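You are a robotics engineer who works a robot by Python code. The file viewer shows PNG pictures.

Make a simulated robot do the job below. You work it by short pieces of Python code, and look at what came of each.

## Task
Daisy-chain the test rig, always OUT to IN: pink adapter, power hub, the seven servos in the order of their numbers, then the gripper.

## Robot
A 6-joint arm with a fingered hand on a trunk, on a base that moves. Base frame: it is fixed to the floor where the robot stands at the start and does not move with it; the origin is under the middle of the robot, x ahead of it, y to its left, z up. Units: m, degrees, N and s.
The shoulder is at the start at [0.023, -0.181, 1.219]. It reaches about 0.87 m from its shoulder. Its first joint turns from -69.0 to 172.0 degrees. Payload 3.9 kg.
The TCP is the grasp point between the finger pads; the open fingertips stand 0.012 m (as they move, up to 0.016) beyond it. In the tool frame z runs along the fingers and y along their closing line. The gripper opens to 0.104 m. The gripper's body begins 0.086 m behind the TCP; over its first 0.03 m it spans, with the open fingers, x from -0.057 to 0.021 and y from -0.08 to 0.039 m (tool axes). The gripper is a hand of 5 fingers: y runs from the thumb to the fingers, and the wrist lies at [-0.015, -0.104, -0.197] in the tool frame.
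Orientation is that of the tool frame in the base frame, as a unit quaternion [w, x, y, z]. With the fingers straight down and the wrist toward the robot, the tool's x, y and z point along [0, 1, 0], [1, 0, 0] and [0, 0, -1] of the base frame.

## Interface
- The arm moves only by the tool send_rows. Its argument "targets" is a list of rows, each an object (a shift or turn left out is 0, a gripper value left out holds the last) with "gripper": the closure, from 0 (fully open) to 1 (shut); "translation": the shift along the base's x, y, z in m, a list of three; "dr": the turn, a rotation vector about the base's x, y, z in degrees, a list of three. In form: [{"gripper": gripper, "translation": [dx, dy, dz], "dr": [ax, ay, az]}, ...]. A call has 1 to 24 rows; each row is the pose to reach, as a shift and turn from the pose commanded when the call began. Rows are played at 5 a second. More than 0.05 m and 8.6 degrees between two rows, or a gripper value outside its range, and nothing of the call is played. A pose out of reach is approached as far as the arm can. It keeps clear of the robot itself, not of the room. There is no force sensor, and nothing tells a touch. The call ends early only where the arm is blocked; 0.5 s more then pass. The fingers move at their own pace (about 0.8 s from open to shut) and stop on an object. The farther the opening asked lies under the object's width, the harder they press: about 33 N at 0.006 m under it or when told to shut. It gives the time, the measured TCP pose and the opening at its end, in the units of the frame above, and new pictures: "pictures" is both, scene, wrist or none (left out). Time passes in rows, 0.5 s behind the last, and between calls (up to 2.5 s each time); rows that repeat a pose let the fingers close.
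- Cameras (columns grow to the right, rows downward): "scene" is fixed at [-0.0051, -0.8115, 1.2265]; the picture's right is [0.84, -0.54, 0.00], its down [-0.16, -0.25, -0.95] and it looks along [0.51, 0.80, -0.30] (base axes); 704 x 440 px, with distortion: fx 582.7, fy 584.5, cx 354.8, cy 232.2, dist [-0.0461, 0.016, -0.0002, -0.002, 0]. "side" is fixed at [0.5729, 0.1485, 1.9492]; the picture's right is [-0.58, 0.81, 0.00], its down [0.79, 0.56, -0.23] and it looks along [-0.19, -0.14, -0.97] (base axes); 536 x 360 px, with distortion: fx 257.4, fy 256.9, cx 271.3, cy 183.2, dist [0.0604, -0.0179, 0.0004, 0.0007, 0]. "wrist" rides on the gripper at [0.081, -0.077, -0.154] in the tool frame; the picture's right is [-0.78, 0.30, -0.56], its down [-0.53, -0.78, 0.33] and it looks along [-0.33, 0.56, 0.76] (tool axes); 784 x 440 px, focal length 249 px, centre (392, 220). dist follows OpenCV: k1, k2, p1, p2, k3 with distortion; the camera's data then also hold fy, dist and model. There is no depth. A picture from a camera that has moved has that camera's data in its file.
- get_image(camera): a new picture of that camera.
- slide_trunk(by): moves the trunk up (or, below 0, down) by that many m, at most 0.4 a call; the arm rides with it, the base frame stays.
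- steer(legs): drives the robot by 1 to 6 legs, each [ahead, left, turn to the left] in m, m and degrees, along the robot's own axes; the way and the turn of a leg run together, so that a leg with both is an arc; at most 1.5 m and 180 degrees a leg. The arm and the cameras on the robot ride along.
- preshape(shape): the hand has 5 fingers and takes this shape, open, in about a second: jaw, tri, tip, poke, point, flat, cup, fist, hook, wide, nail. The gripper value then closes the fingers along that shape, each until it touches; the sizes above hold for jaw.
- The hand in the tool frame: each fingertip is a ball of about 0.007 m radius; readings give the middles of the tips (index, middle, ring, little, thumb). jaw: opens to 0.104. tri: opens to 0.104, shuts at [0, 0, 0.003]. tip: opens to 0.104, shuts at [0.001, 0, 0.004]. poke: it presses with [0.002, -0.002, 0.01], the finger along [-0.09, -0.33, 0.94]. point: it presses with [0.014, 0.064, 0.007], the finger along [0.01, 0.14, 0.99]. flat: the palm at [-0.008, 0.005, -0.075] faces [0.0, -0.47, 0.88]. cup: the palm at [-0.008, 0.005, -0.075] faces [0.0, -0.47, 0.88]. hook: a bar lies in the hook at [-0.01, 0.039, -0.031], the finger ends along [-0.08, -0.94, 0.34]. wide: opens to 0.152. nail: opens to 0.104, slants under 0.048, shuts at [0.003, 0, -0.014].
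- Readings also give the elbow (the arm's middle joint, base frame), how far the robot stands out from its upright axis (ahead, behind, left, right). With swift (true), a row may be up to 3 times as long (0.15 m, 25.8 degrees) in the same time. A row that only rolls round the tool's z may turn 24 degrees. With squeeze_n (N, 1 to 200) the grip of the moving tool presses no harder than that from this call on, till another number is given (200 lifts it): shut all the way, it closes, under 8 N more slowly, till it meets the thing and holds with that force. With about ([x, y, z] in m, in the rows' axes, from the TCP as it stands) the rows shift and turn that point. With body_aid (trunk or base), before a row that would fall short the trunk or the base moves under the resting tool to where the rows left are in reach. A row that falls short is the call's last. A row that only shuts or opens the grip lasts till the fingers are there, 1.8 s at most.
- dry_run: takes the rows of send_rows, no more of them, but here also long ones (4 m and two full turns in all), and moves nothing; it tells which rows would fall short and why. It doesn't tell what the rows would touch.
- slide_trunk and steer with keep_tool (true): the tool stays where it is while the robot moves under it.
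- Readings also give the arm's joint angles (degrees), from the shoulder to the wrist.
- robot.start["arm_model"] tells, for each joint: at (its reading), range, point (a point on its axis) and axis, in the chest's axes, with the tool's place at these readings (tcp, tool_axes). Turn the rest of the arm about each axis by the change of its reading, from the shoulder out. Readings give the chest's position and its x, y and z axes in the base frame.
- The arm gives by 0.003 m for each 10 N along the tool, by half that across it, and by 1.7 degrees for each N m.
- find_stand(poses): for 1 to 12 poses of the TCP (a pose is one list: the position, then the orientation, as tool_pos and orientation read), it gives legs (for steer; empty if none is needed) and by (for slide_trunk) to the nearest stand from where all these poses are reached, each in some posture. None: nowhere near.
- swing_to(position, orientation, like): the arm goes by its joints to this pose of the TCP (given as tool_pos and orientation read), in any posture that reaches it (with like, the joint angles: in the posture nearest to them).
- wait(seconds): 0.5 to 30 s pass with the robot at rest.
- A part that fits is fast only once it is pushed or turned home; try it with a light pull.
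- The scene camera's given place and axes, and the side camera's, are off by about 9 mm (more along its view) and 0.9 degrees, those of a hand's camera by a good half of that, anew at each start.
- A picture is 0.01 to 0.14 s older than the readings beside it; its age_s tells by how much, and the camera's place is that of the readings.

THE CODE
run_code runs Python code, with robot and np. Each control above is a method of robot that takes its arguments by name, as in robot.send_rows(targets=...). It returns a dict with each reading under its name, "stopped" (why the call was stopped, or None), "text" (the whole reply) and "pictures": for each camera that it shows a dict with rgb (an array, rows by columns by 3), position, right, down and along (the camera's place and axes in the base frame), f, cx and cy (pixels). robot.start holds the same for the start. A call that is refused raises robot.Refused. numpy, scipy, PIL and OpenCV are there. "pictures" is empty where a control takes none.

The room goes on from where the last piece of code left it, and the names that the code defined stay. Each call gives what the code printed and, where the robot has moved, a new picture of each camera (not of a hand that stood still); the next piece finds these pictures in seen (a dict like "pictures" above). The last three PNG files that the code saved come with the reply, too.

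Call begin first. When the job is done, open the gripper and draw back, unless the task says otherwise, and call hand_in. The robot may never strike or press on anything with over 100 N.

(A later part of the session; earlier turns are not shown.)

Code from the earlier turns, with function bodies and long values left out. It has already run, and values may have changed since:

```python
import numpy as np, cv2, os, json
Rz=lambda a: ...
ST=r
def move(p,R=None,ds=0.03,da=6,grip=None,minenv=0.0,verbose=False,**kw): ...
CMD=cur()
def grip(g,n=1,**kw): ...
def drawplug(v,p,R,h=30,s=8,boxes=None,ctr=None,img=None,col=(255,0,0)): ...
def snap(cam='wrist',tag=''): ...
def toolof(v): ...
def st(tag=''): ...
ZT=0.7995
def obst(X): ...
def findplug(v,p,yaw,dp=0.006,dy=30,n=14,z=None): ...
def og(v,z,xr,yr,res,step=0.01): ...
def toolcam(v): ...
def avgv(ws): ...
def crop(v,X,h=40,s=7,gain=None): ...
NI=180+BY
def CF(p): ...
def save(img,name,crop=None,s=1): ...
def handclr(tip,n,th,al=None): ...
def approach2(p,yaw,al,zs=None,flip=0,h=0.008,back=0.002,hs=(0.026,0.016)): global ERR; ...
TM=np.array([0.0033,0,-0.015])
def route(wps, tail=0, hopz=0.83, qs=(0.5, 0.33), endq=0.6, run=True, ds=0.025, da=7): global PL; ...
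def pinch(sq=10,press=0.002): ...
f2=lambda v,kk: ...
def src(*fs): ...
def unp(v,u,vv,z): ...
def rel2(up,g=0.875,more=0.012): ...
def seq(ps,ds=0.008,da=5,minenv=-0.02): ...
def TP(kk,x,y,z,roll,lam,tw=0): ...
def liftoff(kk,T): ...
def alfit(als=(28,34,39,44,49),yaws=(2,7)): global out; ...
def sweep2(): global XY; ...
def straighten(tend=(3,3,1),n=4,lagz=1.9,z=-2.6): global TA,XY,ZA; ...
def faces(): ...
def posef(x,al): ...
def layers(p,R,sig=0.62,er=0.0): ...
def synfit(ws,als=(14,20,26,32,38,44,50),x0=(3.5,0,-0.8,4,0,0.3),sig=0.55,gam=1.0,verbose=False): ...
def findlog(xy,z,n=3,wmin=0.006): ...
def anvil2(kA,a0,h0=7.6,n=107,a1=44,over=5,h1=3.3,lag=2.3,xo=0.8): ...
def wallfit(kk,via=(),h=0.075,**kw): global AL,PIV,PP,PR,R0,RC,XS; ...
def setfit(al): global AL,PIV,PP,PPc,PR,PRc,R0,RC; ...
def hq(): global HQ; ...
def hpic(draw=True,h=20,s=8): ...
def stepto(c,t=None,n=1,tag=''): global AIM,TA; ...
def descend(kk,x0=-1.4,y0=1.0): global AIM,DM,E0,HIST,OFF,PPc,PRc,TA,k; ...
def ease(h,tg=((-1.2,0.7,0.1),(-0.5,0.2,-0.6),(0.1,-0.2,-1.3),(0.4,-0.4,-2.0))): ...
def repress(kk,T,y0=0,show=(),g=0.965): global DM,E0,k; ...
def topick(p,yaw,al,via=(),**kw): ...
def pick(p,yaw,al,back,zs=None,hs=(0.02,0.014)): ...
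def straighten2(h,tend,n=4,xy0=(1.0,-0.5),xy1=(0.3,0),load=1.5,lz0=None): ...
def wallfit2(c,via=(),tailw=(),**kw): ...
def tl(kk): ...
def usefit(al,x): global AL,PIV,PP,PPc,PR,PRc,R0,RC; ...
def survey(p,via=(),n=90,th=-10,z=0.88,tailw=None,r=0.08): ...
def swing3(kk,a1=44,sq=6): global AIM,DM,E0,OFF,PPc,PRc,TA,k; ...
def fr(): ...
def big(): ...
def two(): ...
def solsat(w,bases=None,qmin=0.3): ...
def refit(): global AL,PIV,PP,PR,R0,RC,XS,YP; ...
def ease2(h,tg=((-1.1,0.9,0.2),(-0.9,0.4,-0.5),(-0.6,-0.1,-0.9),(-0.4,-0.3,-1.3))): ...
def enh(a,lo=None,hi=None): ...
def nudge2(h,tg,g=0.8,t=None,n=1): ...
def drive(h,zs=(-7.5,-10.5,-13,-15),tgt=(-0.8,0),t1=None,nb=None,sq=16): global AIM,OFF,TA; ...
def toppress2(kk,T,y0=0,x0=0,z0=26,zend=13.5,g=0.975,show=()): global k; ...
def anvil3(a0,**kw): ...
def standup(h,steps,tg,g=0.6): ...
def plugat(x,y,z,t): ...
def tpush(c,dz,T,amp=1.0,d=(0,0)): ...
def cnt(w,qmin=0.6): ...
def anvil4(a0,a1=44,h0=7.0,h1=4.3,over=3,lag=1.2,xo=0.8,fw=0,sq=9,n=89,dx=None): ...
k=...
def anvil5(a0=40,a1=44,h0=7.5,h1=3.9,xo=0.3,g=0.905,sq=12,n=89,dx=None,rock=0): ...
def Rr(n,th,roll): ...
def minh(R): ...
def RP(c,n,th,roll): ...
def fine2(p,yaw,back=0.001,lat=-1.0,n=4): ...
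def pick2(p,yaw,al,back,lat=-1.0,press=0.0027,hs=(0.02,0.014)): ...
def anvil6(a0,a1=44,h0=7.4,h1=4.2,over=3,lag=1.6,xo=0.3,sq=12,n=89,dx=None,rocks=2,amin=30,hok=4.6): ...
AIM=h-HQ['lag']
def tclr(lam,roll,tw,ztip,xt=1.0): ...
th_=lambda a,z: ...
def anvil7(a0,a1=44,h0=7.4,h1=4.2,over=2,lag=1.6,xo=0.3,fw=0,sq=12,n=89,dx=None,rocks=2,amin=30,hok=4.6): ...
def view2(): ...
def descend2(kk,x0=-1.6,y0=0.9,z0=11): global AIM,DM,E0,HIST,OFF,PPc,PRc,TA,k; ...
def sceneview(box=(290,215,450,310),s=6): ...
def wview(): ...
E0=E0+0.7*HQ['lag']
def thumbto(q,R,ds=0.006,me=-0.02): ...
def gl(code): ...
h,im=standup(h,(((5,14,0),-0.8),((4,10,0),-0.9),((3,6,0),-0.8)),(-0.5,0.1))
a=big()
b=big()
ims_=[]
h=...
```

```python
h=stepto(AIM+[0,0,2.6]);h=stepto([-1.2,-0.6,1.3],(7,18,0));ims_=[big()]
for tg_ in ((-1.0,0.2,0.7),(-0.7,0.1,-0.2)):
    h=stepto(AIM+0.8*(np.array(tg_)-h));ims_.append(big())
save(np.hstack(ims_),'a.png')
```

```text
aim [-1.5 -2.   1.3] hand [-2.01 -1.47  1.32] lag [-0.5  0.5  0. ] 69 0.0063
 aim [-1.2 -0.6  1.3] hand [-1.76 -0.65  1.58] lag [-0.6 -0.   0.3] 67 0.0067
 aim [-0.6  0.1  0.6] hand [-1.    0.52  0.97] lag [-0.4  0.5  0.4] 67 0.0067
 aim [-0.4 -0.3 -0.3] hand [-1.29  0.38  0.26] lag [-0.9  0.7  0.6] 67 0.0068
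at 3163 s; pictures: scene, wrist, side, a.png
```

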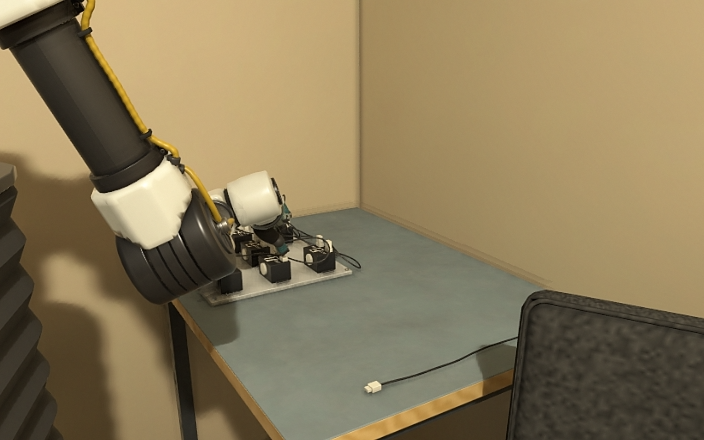

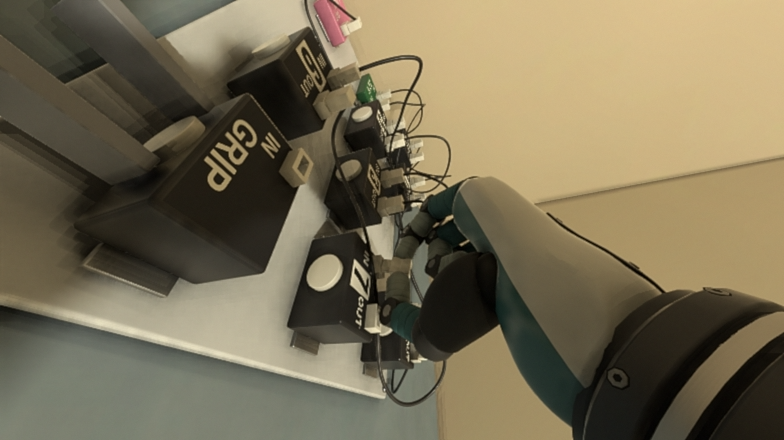

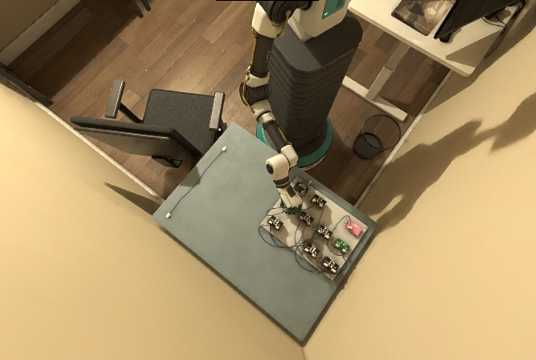

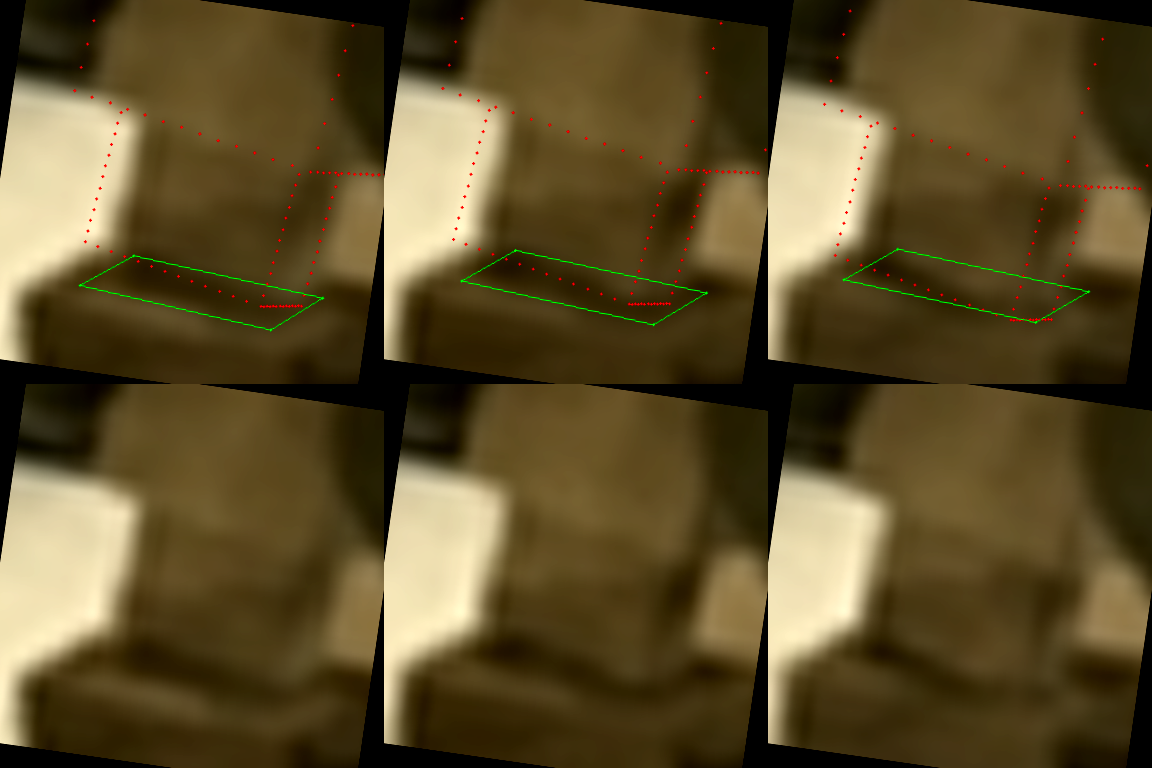

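```python
ims_=[]
for d in ((0.4,0.1,-0.7),(0.3,0,-0.7)):
    h=stepto(AIM+np.array(d));ims_.append(big())
save(np.hstack(ims_),'a.png')
```

```text
aim [ 0.  -0.2 -1. ] hand [-0.9   0.1  -0.98] lag [-0.9  0.3  0. ] 68 0.0068
 aim [ 0.3 -0.2 -1.7] hand [-0.32  0.39 -1.32] lag [-0.7  0.6  0.4] 64 0.0068
at 3165 s; pictures: scene, wrist, side, a.png
```

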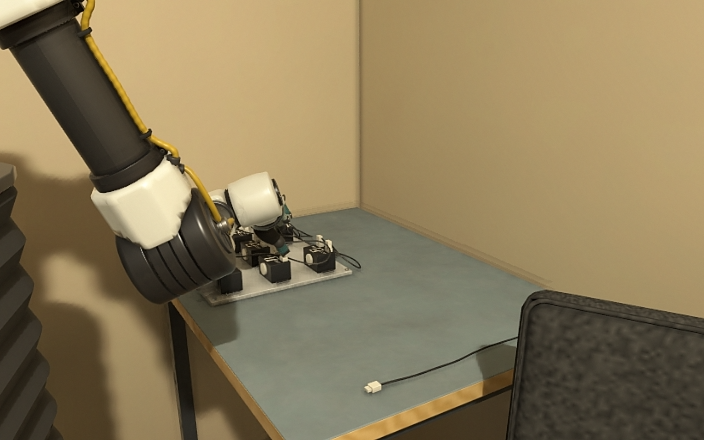

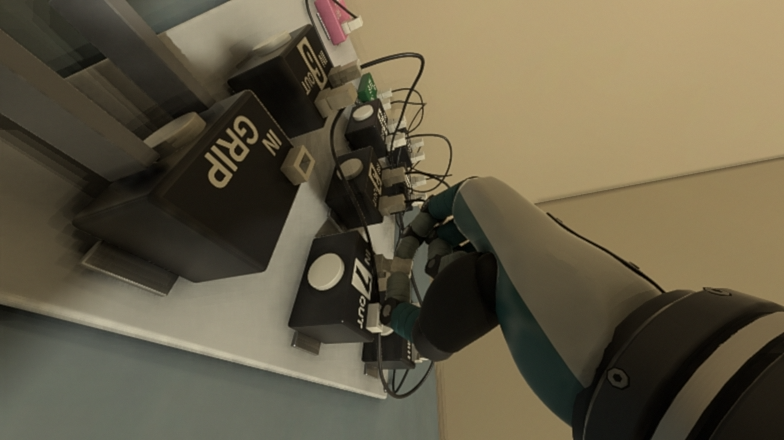

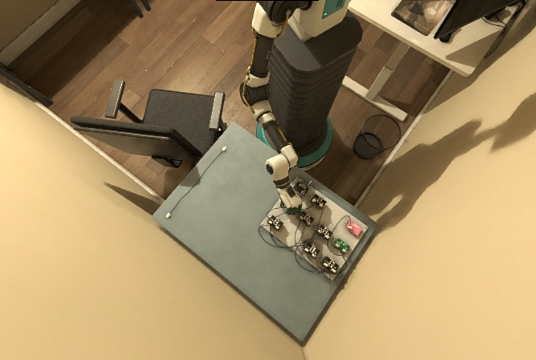

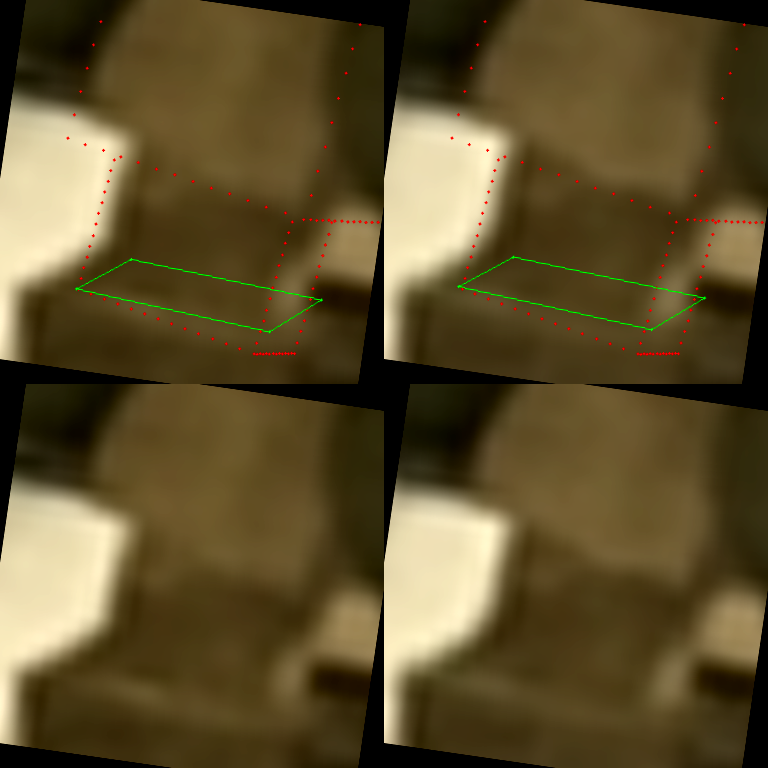

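```python
h,im=standup(h,(((6,14,0),-0.7),((5.5,10,0),-0.8),((5,6,0),-0.8)),(-0.8,0.0))
save(im,'a.png');save(enh(f2(HQ['v'],k)),'b.png')
```

```text
aim [ 0.1 -0.4 -2.4] hand [-0.37  0.08 -1.11] lag [-0.4  0.5  1.3] 58 0.0064
 aim [-0.2 -0.4 -3.2] hand [-0.33  0.22 -1.22] lag [-0.1  0.7  2. ] 58 0.0062
 aim [-0.5 -0.6 -4. ] hand [-0.87  0.34 -2.04] lag [-0.4  1.   2. ] 48 0.0062
at 3168 s; pictures: scene, wrist, side, a.png, b.png
```

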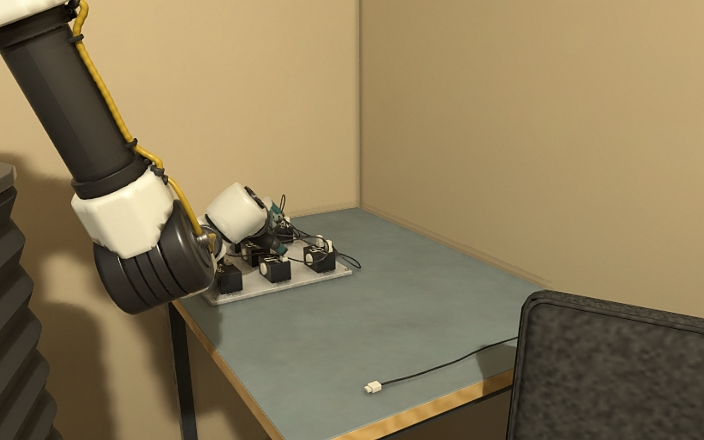

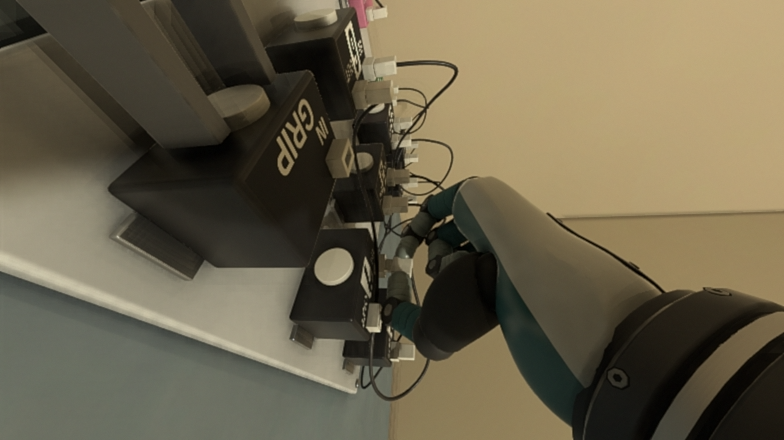

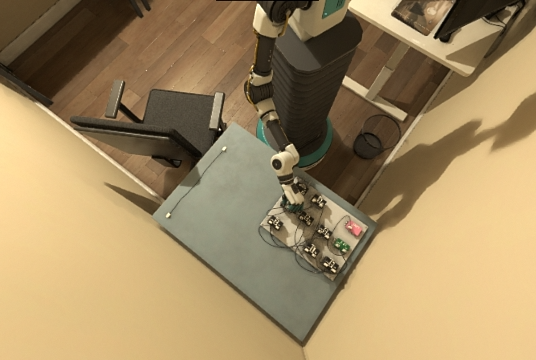

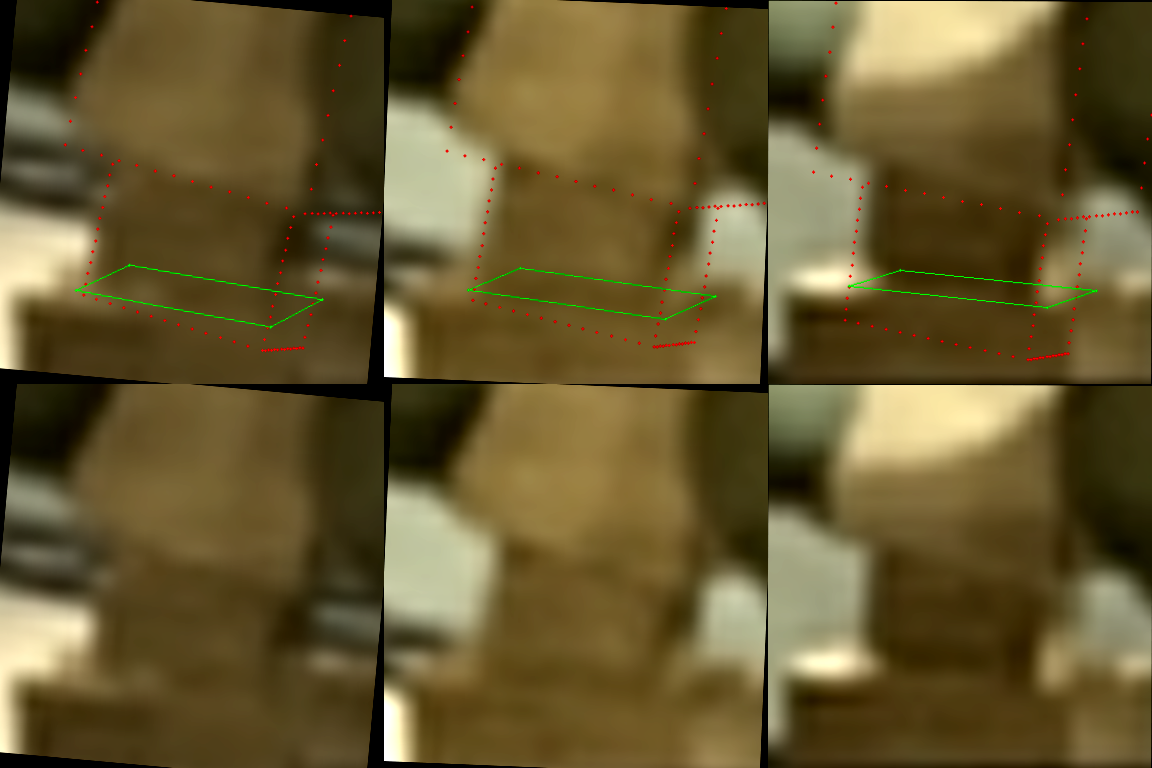

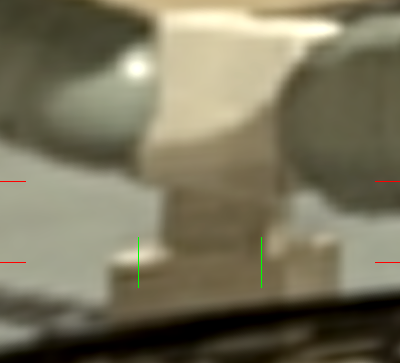

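```python
ims_=[]
for t_,d in (((5,4,5),(0,0,-0.4)),((4,3,-5),(0,0,-0.4)),((3,2,0),(0,0,-0.4))):
    h=stepto(AIM+np.array(d),t_,n=3);ims_.append(enh(f2(HQ['v'],k))[:,40:380])
save(np.hstack(ims_),'a.png')
```

```text
aim [-0.5 -0.6 -4.4] hand [-1.28 -0.06 -2.33] lag [-0.8  0.5  2.1] 36 0.0066
 aim [-0.5 -0.6 -4.8] hand [-1.16  0.21 -2.63] lag [-0.7  0.9  2.2] 46 0.0066
 aim [-0.5 -0.6 -5.2] hand [-1.25 -0.07 -3.4 ] lag [-0.8  0.5  1.9] 36 0.0066
at 3173 s; pictures: scene, wrist, side, a.png
```

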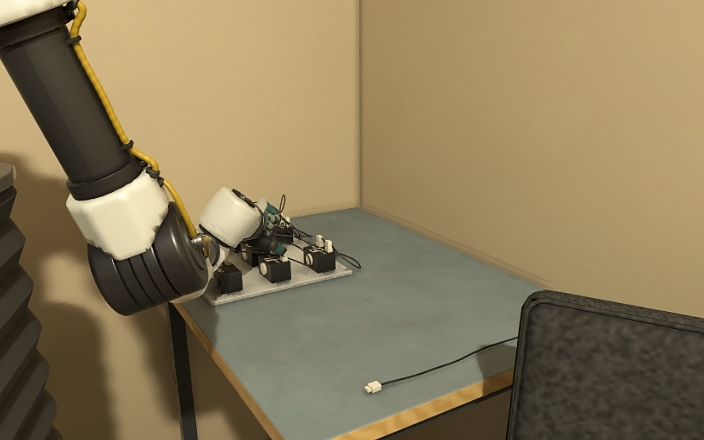

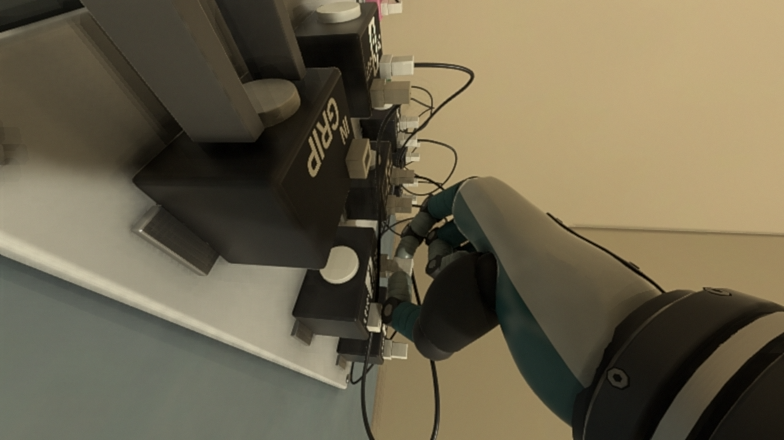

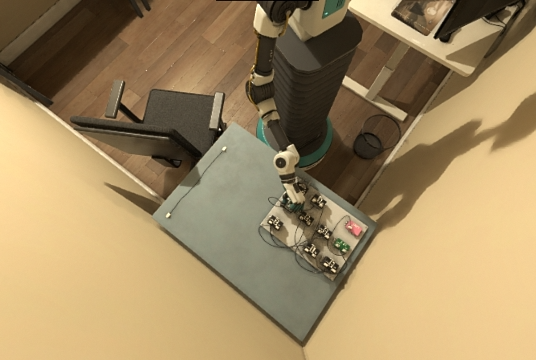

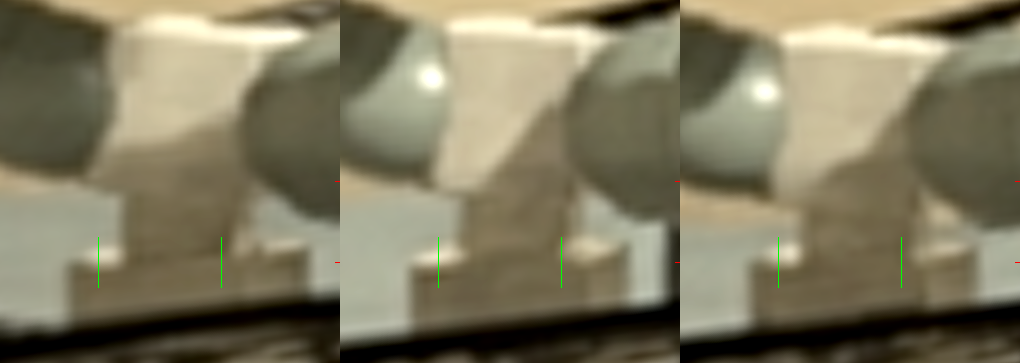

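```python
h,im=drive(h,zs=(-7.5,-9.5,-11.5),tgt=(-1.3,0.2),t1=(2,2,0),sq=12)
save(enh(im),'a.png')
```

```text
push -7.5 lag [-0.6  0.5  3.4] hand [-1.15  0.15 -4.15] (33, 46) [0.28 0.21 0.18] 0.0066
push -9.5 lag [-0.9  0.4  4. ] hand [-1.55  0.14 -5.48] (32, 42) [0.27 0.24 0.21] 0.0067
push -11.5 lag [-0.7  0.8  4.6] hand [-1.14  0.62 -6.9 ] (28, 43) [0.28 0.25 0.18] 0.007
at 3180 s; pictures: scene, wrist, side, a.png
```

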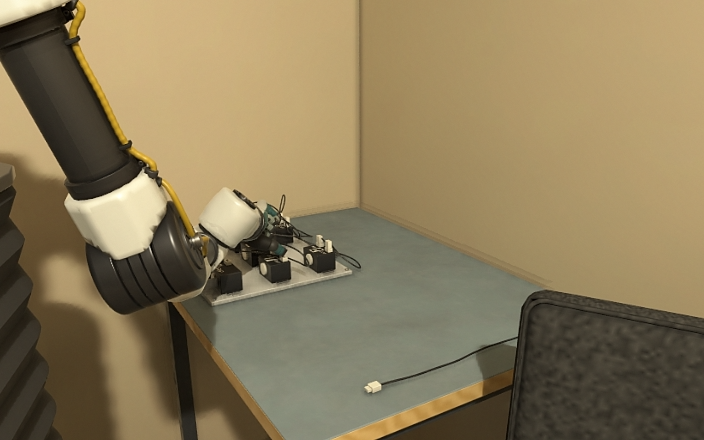

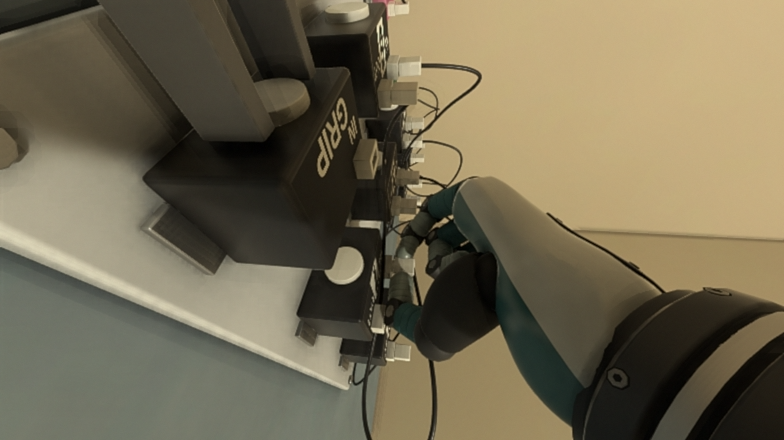

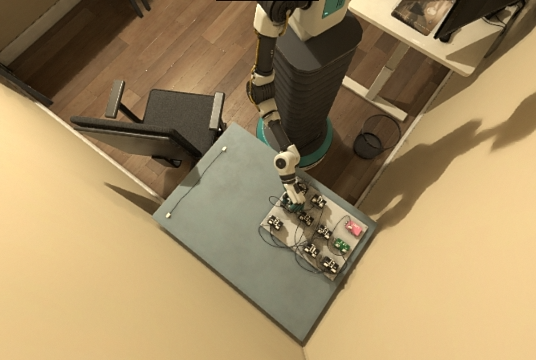

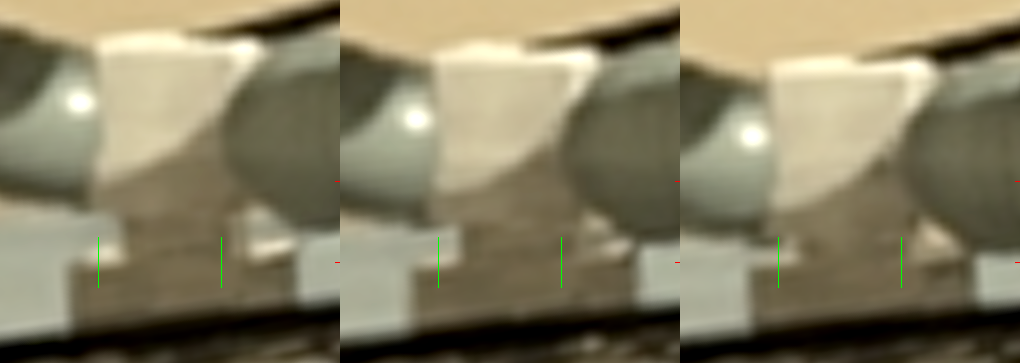

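```python
rel2(0.005,g=0.885,more=0.015)
T=(2,38,0)
seq([TP(k,-0.8,0,27,*T)],ds=0.004,da=3);hq();E0=E0+0.7*HQ['lag'];print(HQ['lag'],HQ['info'])
save(enh(f2(HQ['v'],k)),'a.png')
```

```text
[-0.8774  1.0651  0.3931] (62, 79, array([0.23, 0.14, 0.2 , 0.07, 0.07, 0.07]))
at 3184 s; pictures: scene, wrist, side, a.png
```

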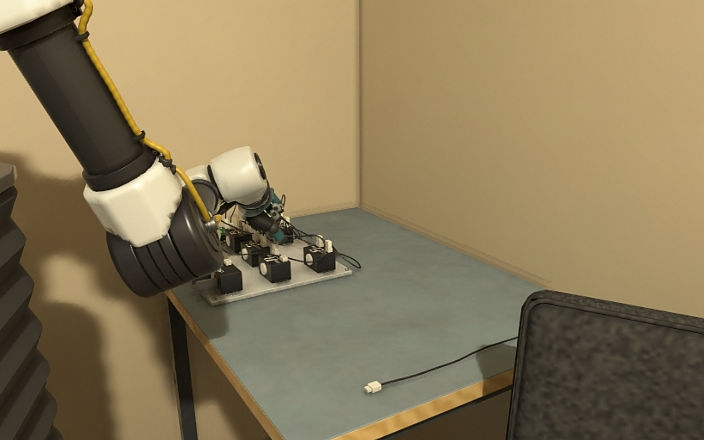

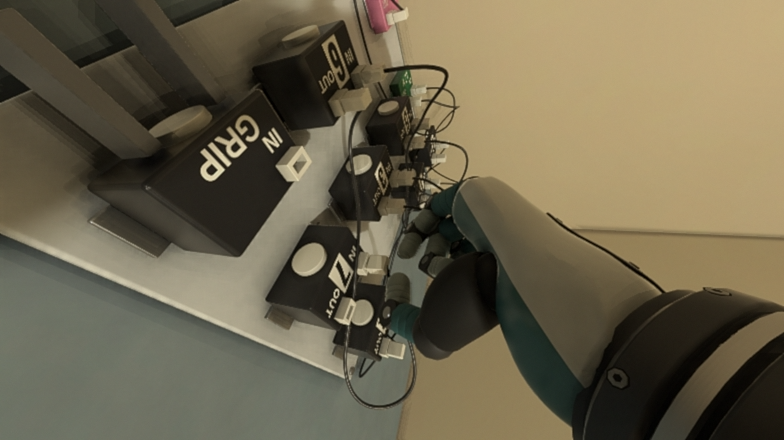

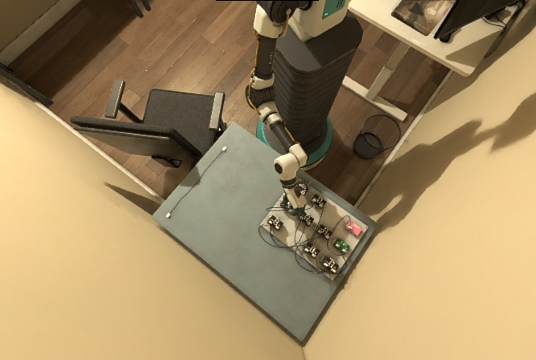

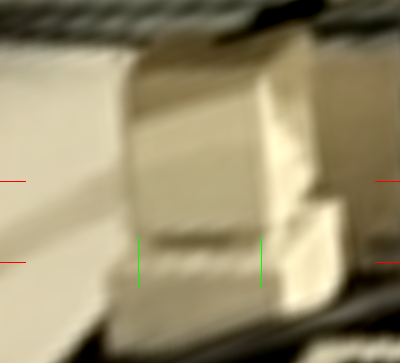

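```python
grip(0.975,3,squeeze_n=20)
c=np.array([-1.0,0.3,26.5]);ims_=[]
for dz in (-5,-3,-2):
    c,a=tpush(c,dz,T,0.8);ims_.append(enh(a)[:,40:380])
save(np.hstack(ims_),'a.png')
```

```text
lag [0.2 0.3 2. ] hand [-3.06 -1.85  9.73] (64, 82) [0.15 0.16 0.19] 0.003
  tips [[-0.7, 8.3, 21.9], [-0.0, -8.5, 24.5]]
 lag [0.2 0.9 4. ] hand [-3.03 -1.21  8.61] (57, 73) [0.23 0.16 0.22] 0.0027
  tips [[-1.0, 10.0, 22.4], [-0.6, -6.5, 23.8]]
 lag [0.3 0.4 5.6] hand [-2.94 -1.75  8.21] (69, 86) [0.16 0.13 0.19] 0.0047
  tips [[1.2, 9.9, 21.0], [-0.2, -9.0, 21.7]]
at 3193 s; pictures: scene, wrist, side, a.png
```

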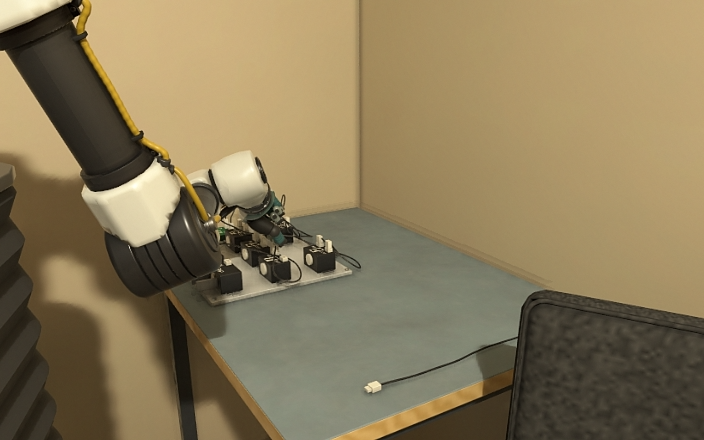

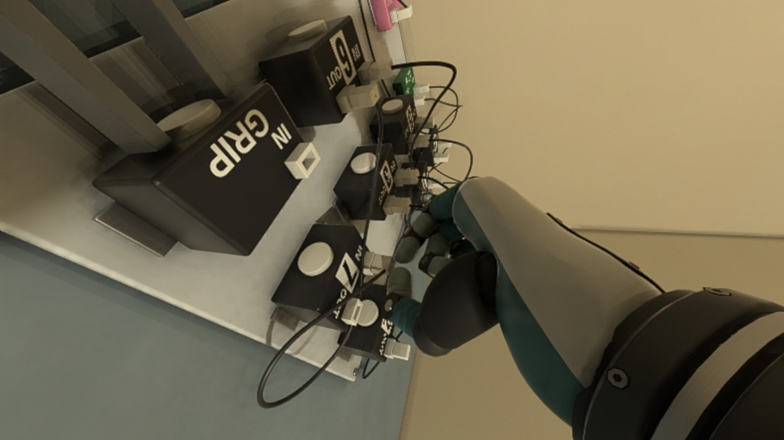

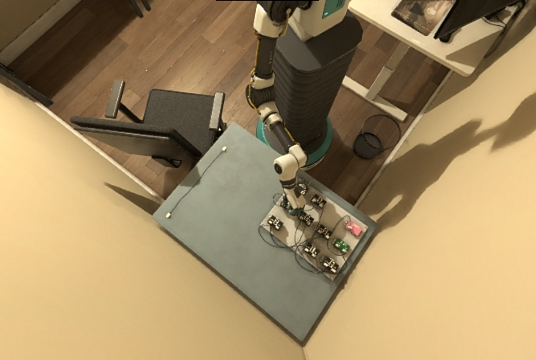

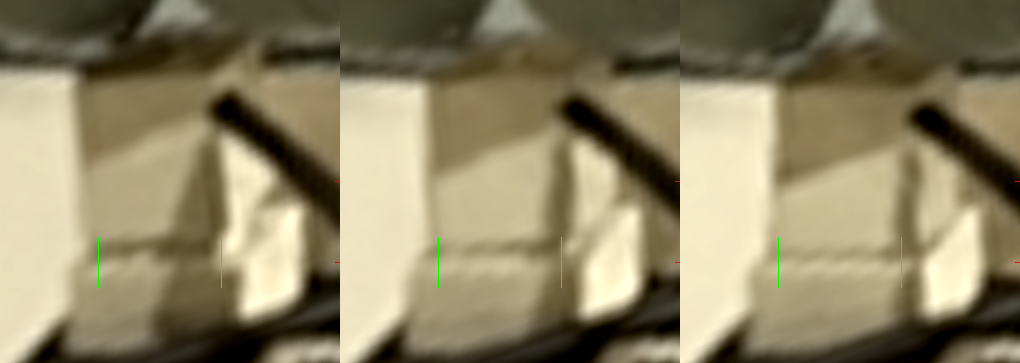

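```python
c,a=tpush(c,-1.8,T,0.6)
liftoff(k,T);hq();save(np.hstack([enh(a),enh(f2(HQ['v'],k)),enh(f2(HQ['v'],'6O'))]),'a.png')
```

```text
lag [0.4 1.3 6. ] hand [-2.82 -0.88  6.87] (65, 82) [0.15 0.15 0.19] 0.0047
  tips [[-0.5, 10.2, 19.5], [-2.3, -7.8, 21.7]]
at 3199 s; pictures: scene, wrist, side, a.png
```

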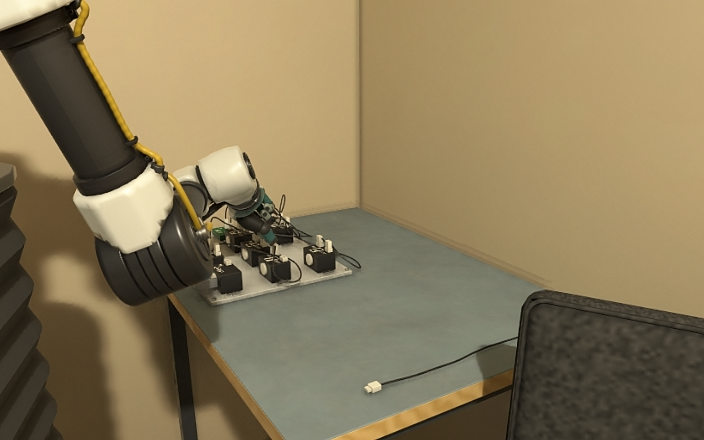

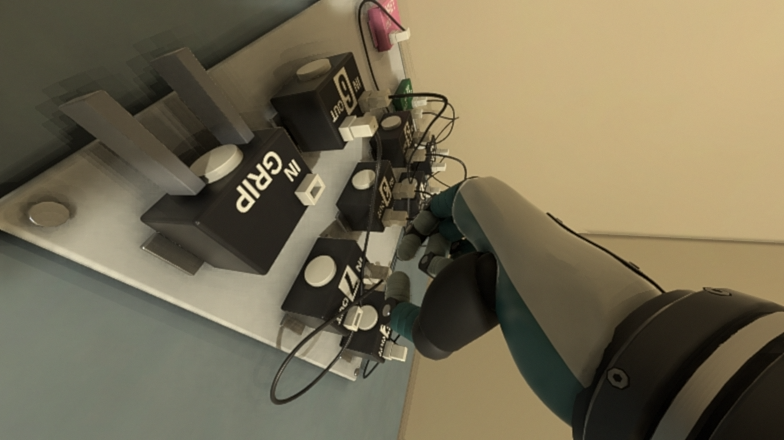

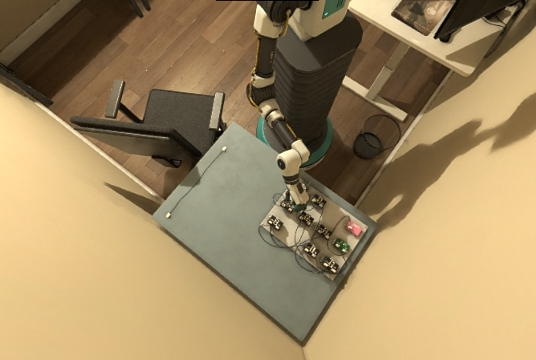

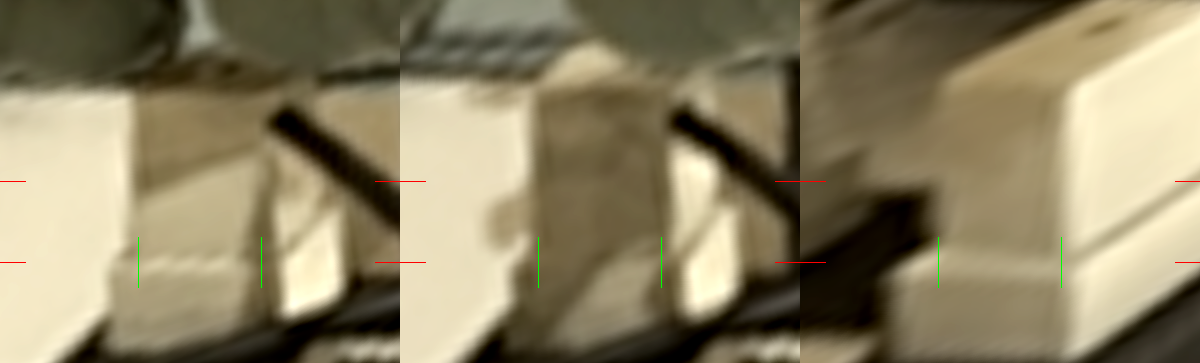

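```python
s_=CF(seen['scene']);pA=unp(s_,373,387,ZT+0.004);print(pA)
save(og(s_,ZT+0.004,(0.30,0.62),(-0.36,-0.2),0.0004),'a.png')
for n in (170,180,190,0,10,20):
    print(n,[(a_,cnt([pA[0],pA[1],0.807,n,-a_],0.5),round(float(handclr([pA[0],pA[1],0.84],n,-a_)[0]),3)) for a_ in (-10,0,8,16,24)])
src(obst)
```

```text
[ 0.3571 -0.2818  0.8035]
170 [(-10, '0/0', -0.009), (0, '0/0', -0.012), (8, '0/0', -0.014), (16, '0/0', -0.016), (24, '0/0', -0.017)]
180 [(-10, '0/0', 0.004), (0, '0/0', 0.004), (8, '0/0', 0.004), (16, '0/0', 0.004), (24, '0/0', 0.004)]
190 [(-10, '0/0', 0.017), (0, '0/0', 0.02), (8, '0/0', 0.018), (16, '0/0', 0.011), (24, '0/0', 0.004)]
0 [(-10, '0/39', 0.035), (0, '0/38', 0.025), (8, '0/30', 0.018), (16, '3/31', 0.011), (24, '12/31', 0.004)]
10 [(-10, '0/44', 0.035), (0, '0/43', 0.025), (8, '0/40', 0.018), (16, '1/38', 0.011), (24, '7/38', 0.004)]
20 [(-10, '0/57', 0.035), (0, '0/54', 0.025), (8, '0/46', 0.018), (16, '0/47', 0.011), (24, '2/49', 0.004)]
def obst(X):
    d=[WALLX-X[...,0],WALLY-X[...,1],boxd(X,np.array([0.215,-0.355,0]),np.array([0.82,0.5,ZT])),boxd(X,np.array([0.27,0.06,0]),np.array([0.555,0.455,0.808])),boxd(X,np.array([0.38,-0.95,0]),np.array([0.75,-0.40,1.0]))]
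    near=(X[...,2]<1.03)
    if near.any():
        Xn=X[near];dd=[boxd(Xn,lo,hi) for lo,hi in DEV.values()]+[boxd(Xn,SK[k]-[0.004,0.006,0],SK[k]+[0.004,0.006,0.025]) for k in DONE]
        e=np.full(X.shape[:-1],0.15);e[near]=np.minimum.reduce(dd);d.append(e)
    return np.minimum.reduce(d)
at 3199 s; pictures: a.png
```

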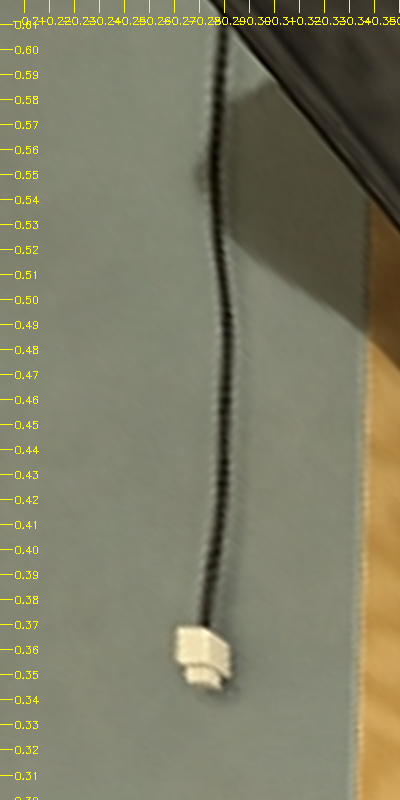

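```python
for q_,ns in (((0.748,-0.293),(0,10)),((0.65,-0.285),(-10,0)),((0.58,-0.28),(-10,0)),((0.54,-0.27),(-10,0)),((0.36,-0.11),(180,195,210,225)),((0.36,-0.11),(0,15,30)),((0.32,-0.12),(180,195,210,225))):
    print(q_,[(n,[cnt([*q_,0.807,n,-a_],0.5) for a_ in (10,20)]) for n in ns])
for q_ in ((0.25,-0.28),(0.2,-0.27),(0.15,-0.26)): print(q_,cnt([*q_,0.83,0,-16],0.5))
```

```text
(0.748, -0.293) [(0, ['0/4', '0/11']), (10, ['0/8', '0/18'])]
(0.65, -0.285) [(-10, ['0/38', '0/33']), (0, ['0/37', '0/42'])]
(0.58, -0.28) [(-10, ['0/38', '3/39']), (0, ['0/41', '1/47'])]
(0.54, -0.27) [(-10, ['0/40', '4/38']), (0, ['0/51', '3/48'])]
(0.36, -0.11) [(180, ['50/0', '42/0']), (195, ['42/0', '23/0']), (210, ['28/0', '23/0']), (225, ['23/0', '20/0'])]
(0.36, -0.11) [(0, ['7/19', '10/19']), (15, ['4/37', '7/38']), (30, ['0/55', '1/53'])]
(0.32, -0.12) [(180, ['59/0', '54/0']), (195, ['48/0', '35/0']), (210, ['30/0', '24/0']), (225, ['27/0', '22/0'])]
(0.25, -0.28) 7/17
(0.2, -0.27) 6/8
(0.15, -0.26) 2/6
at 3199 s; pictures: none, as the robot has not moved
```

```python
move(CMD[0]+[-0.012,0,0.05],ds=0.015)
v,im=survey(pA,via=[[0.39,0.09,0.96,NI,35],[0.40,-0.05,0.94,90,0],[0.37,-0.2,0.90,30,-12]],n=8,th=-14,z=0.865,tailw=[[pA[0],pA[1],0.807,0,-16]])
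p1,y1,s1=findplug(v,pA,180,0.005,25,24);print(p1,y1,s1)
save(im,'a.png');save(drawplug(v,p1,Rz(y1),h=26,s=7),'b.png')
```

```text
base [-0.17 -0.18 68.    1.33] poses 0 1 u 1.3 [  5.  20.  99.   1. -56. -27.] [  2.  25. 104.   5. -59. -24.]
base [-0.3  -0.13 48.77  1.33] poses 1 24 u 1.3 [ 31.  15.  72.  19. -53. -59.] [  9.  30.  61.  -8. -86. 137.]
planned in 7 s
hop to [-0.311 -0.129 48.6    1.33 ] want [-0.305 -0.126 48.772  1.33 ] u 0.94 tool moved [-0.7  1.3 -0.1] q [ 32.  14.  71.  18. -53. -58.]
[ 0.3596 -0.285   0.8033] 179.53205986617226 41.30193648229873
at 3215 s; pictures: scene, wrist, side, a.png, b.png
```

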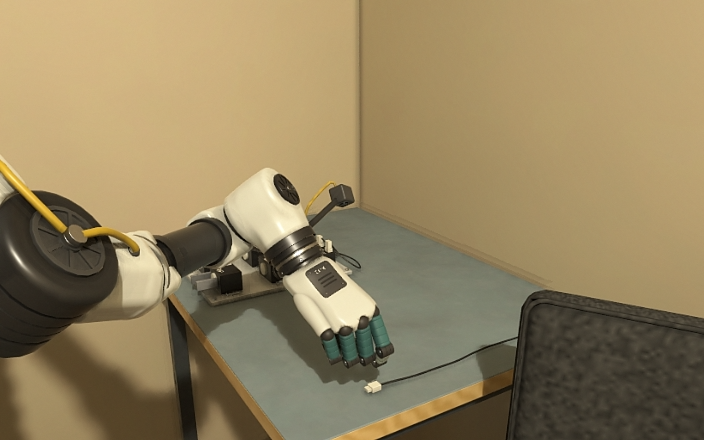

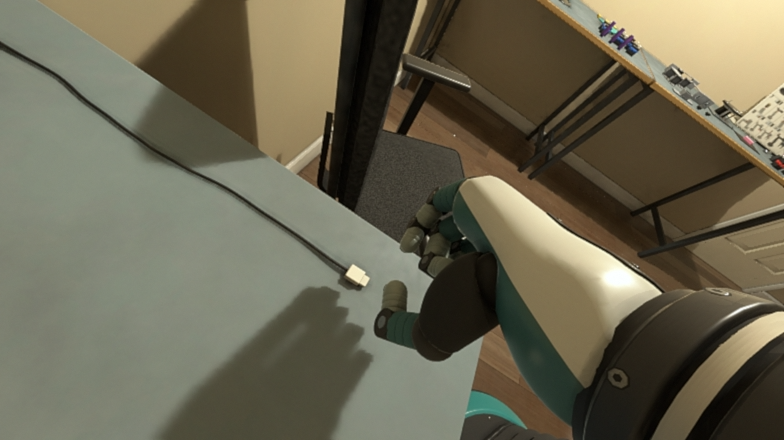

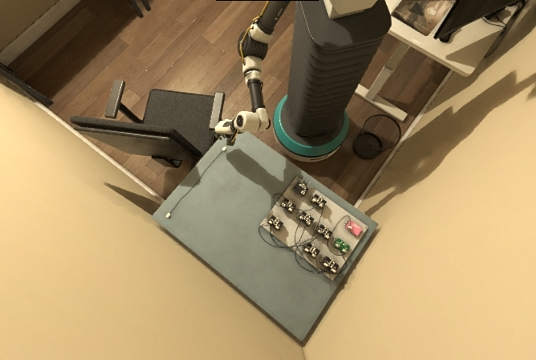

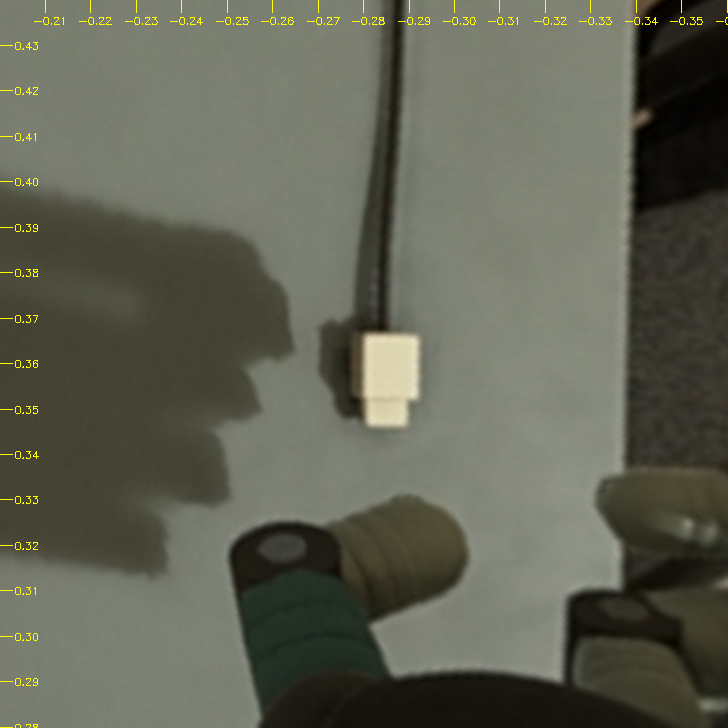

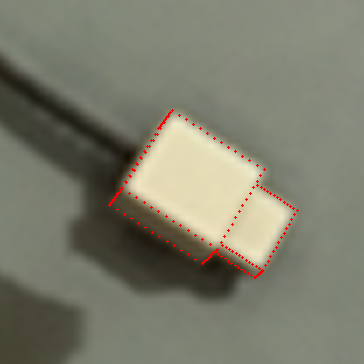

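```python
al=16;p=p1.copy();yaw=y1
route([[p[0],p[1],0.835,0,-al],[p[0],p[1],0.807,0,-al],[0.27,-0.28,0.825,0,-al]],tail=2,hopz=0.83)
p,yaw=approach2(p,yaw,al,None,flip=-180,back=0.0,h=0.008,hs=(0.02,0.014))
a=fine2(p,yaw,0.0,lat=1.0)
pinch(10,0.0023);st('up')
tv=toolcam(avgv([snap(),snap()]));save(np.hstack([a,crop(tv,TM,26,7)[0]]),'a.png')
```

```text
same stand, u 1.17
planned in 0 s
plug [ 0.3583 -0.2842  0.8033] 178.2 spread [0.06 0.3  0.  ] scores [43, 51] bias [-0.4 -0.3 -1.9]
down dp [1.5 0.2 1.8] w 0.023 [0.0032, 0.0186, -0.0129] [0.0023, -0.0199, -0.0153]
tip mid rel plug [-0.1  2.2  5.1] 178.5 59
tip mid rel plug [0.8 0.4 5.1] 178.3 58
tip mid rel plug [-0.2  0.4  5.1] 178.2 62
shut dp [ 0.8 -0.9  1.9] w 0.0087 [0.003, 0.0114, -0.0135] [0.0032, -0.0119, -0.0161]
up dp [-0.5 -2.   1.1] w 0.0083 [0.0046, 0.0107, -0.0136] [0.0032, -0.0119, -0.0161]
at 3224 s; pictures: scene, wrist, side, a.png
```

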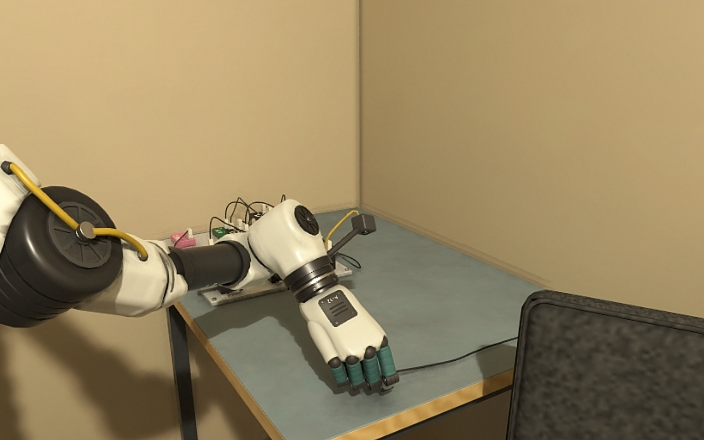

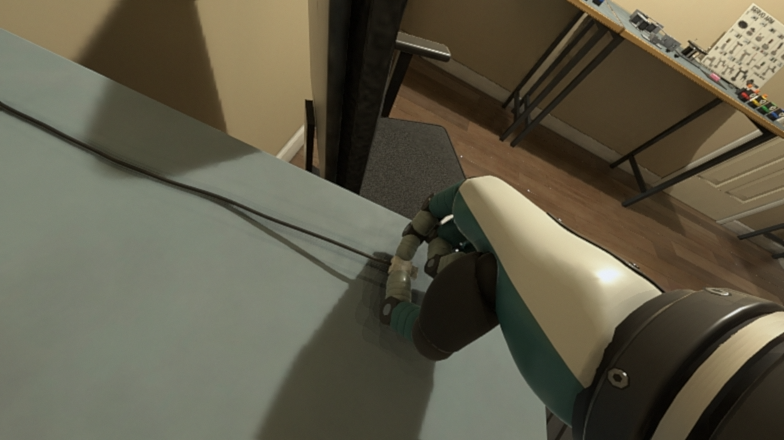

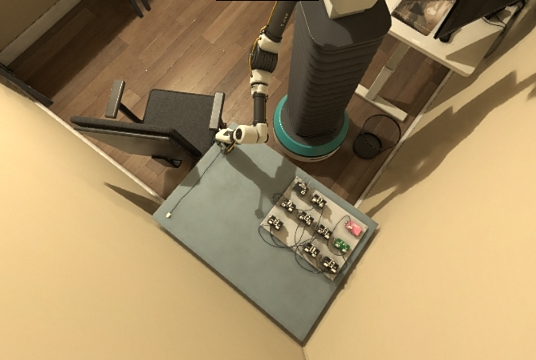

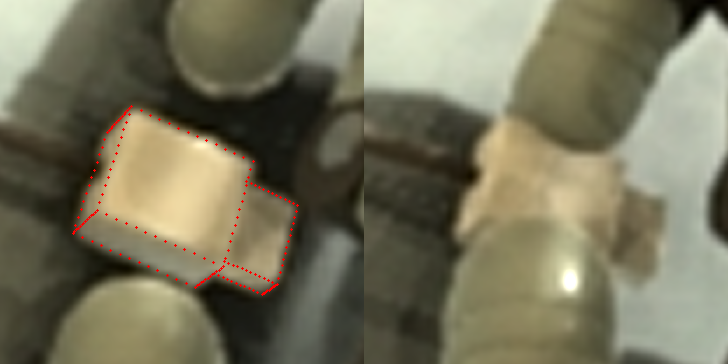

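```python
route([[0.35,-0.284,0.83,0,-al],[0.24,-0.28,0.83,2,-al]],hopz=0.82,ds=0.015)
st('west')
```

```text
same stand, u 1.05
planned in 0 s
west dp [-2.3 -1.3  0.7] w 0.0084 [0.0046, 0.0107, -0.0136] [0.0032, -0.0119, -0.0161]
at 3227 s; pictures: scene, wrist, side
```

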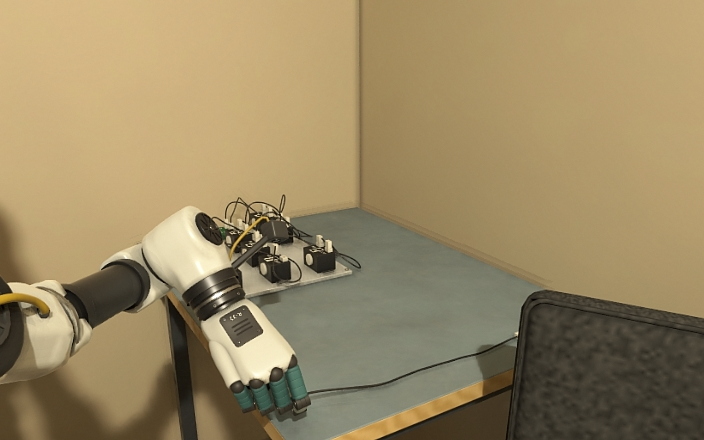

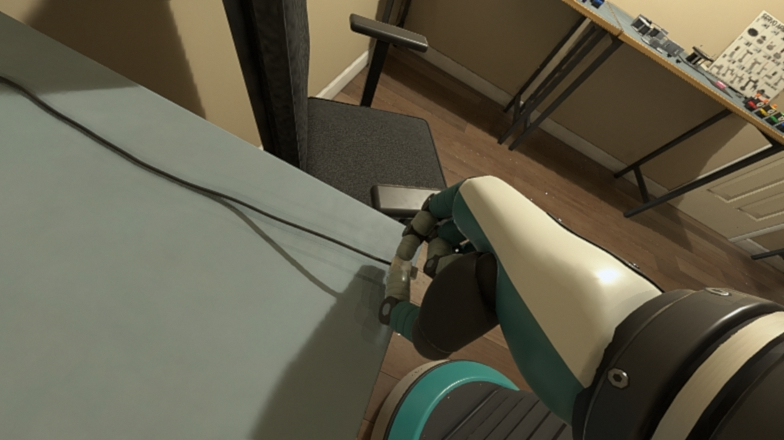

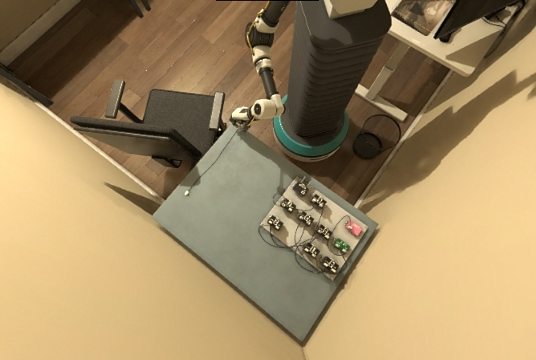

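```python
route([[0.27,-0.22,0.83,3,-al],[0.33,-0.125,0.825,6,-al],[0.33,-0.125,0.806,6,-al]],tail=1,hopz=0.82,ds=0.015)
st('over');w=snap();tp_,tR_=toolof(w);print(np.round((tp_+tR_@TM),4),np.round((tp_-CMD[0])*1000,1))
```

```text
same stand, u 1.04
planned in 0 s
over dp [-1.  -0.4  1.2] w 0.0084 [0.0046, 0.0107, -0.0136] [0.0032, -0.0119, -0.0161]
[ 0.3298 -0.1257  0.8268] [-0.4  0.3  0.9]
at 3231 s; pictures: scene, wrist, side
```

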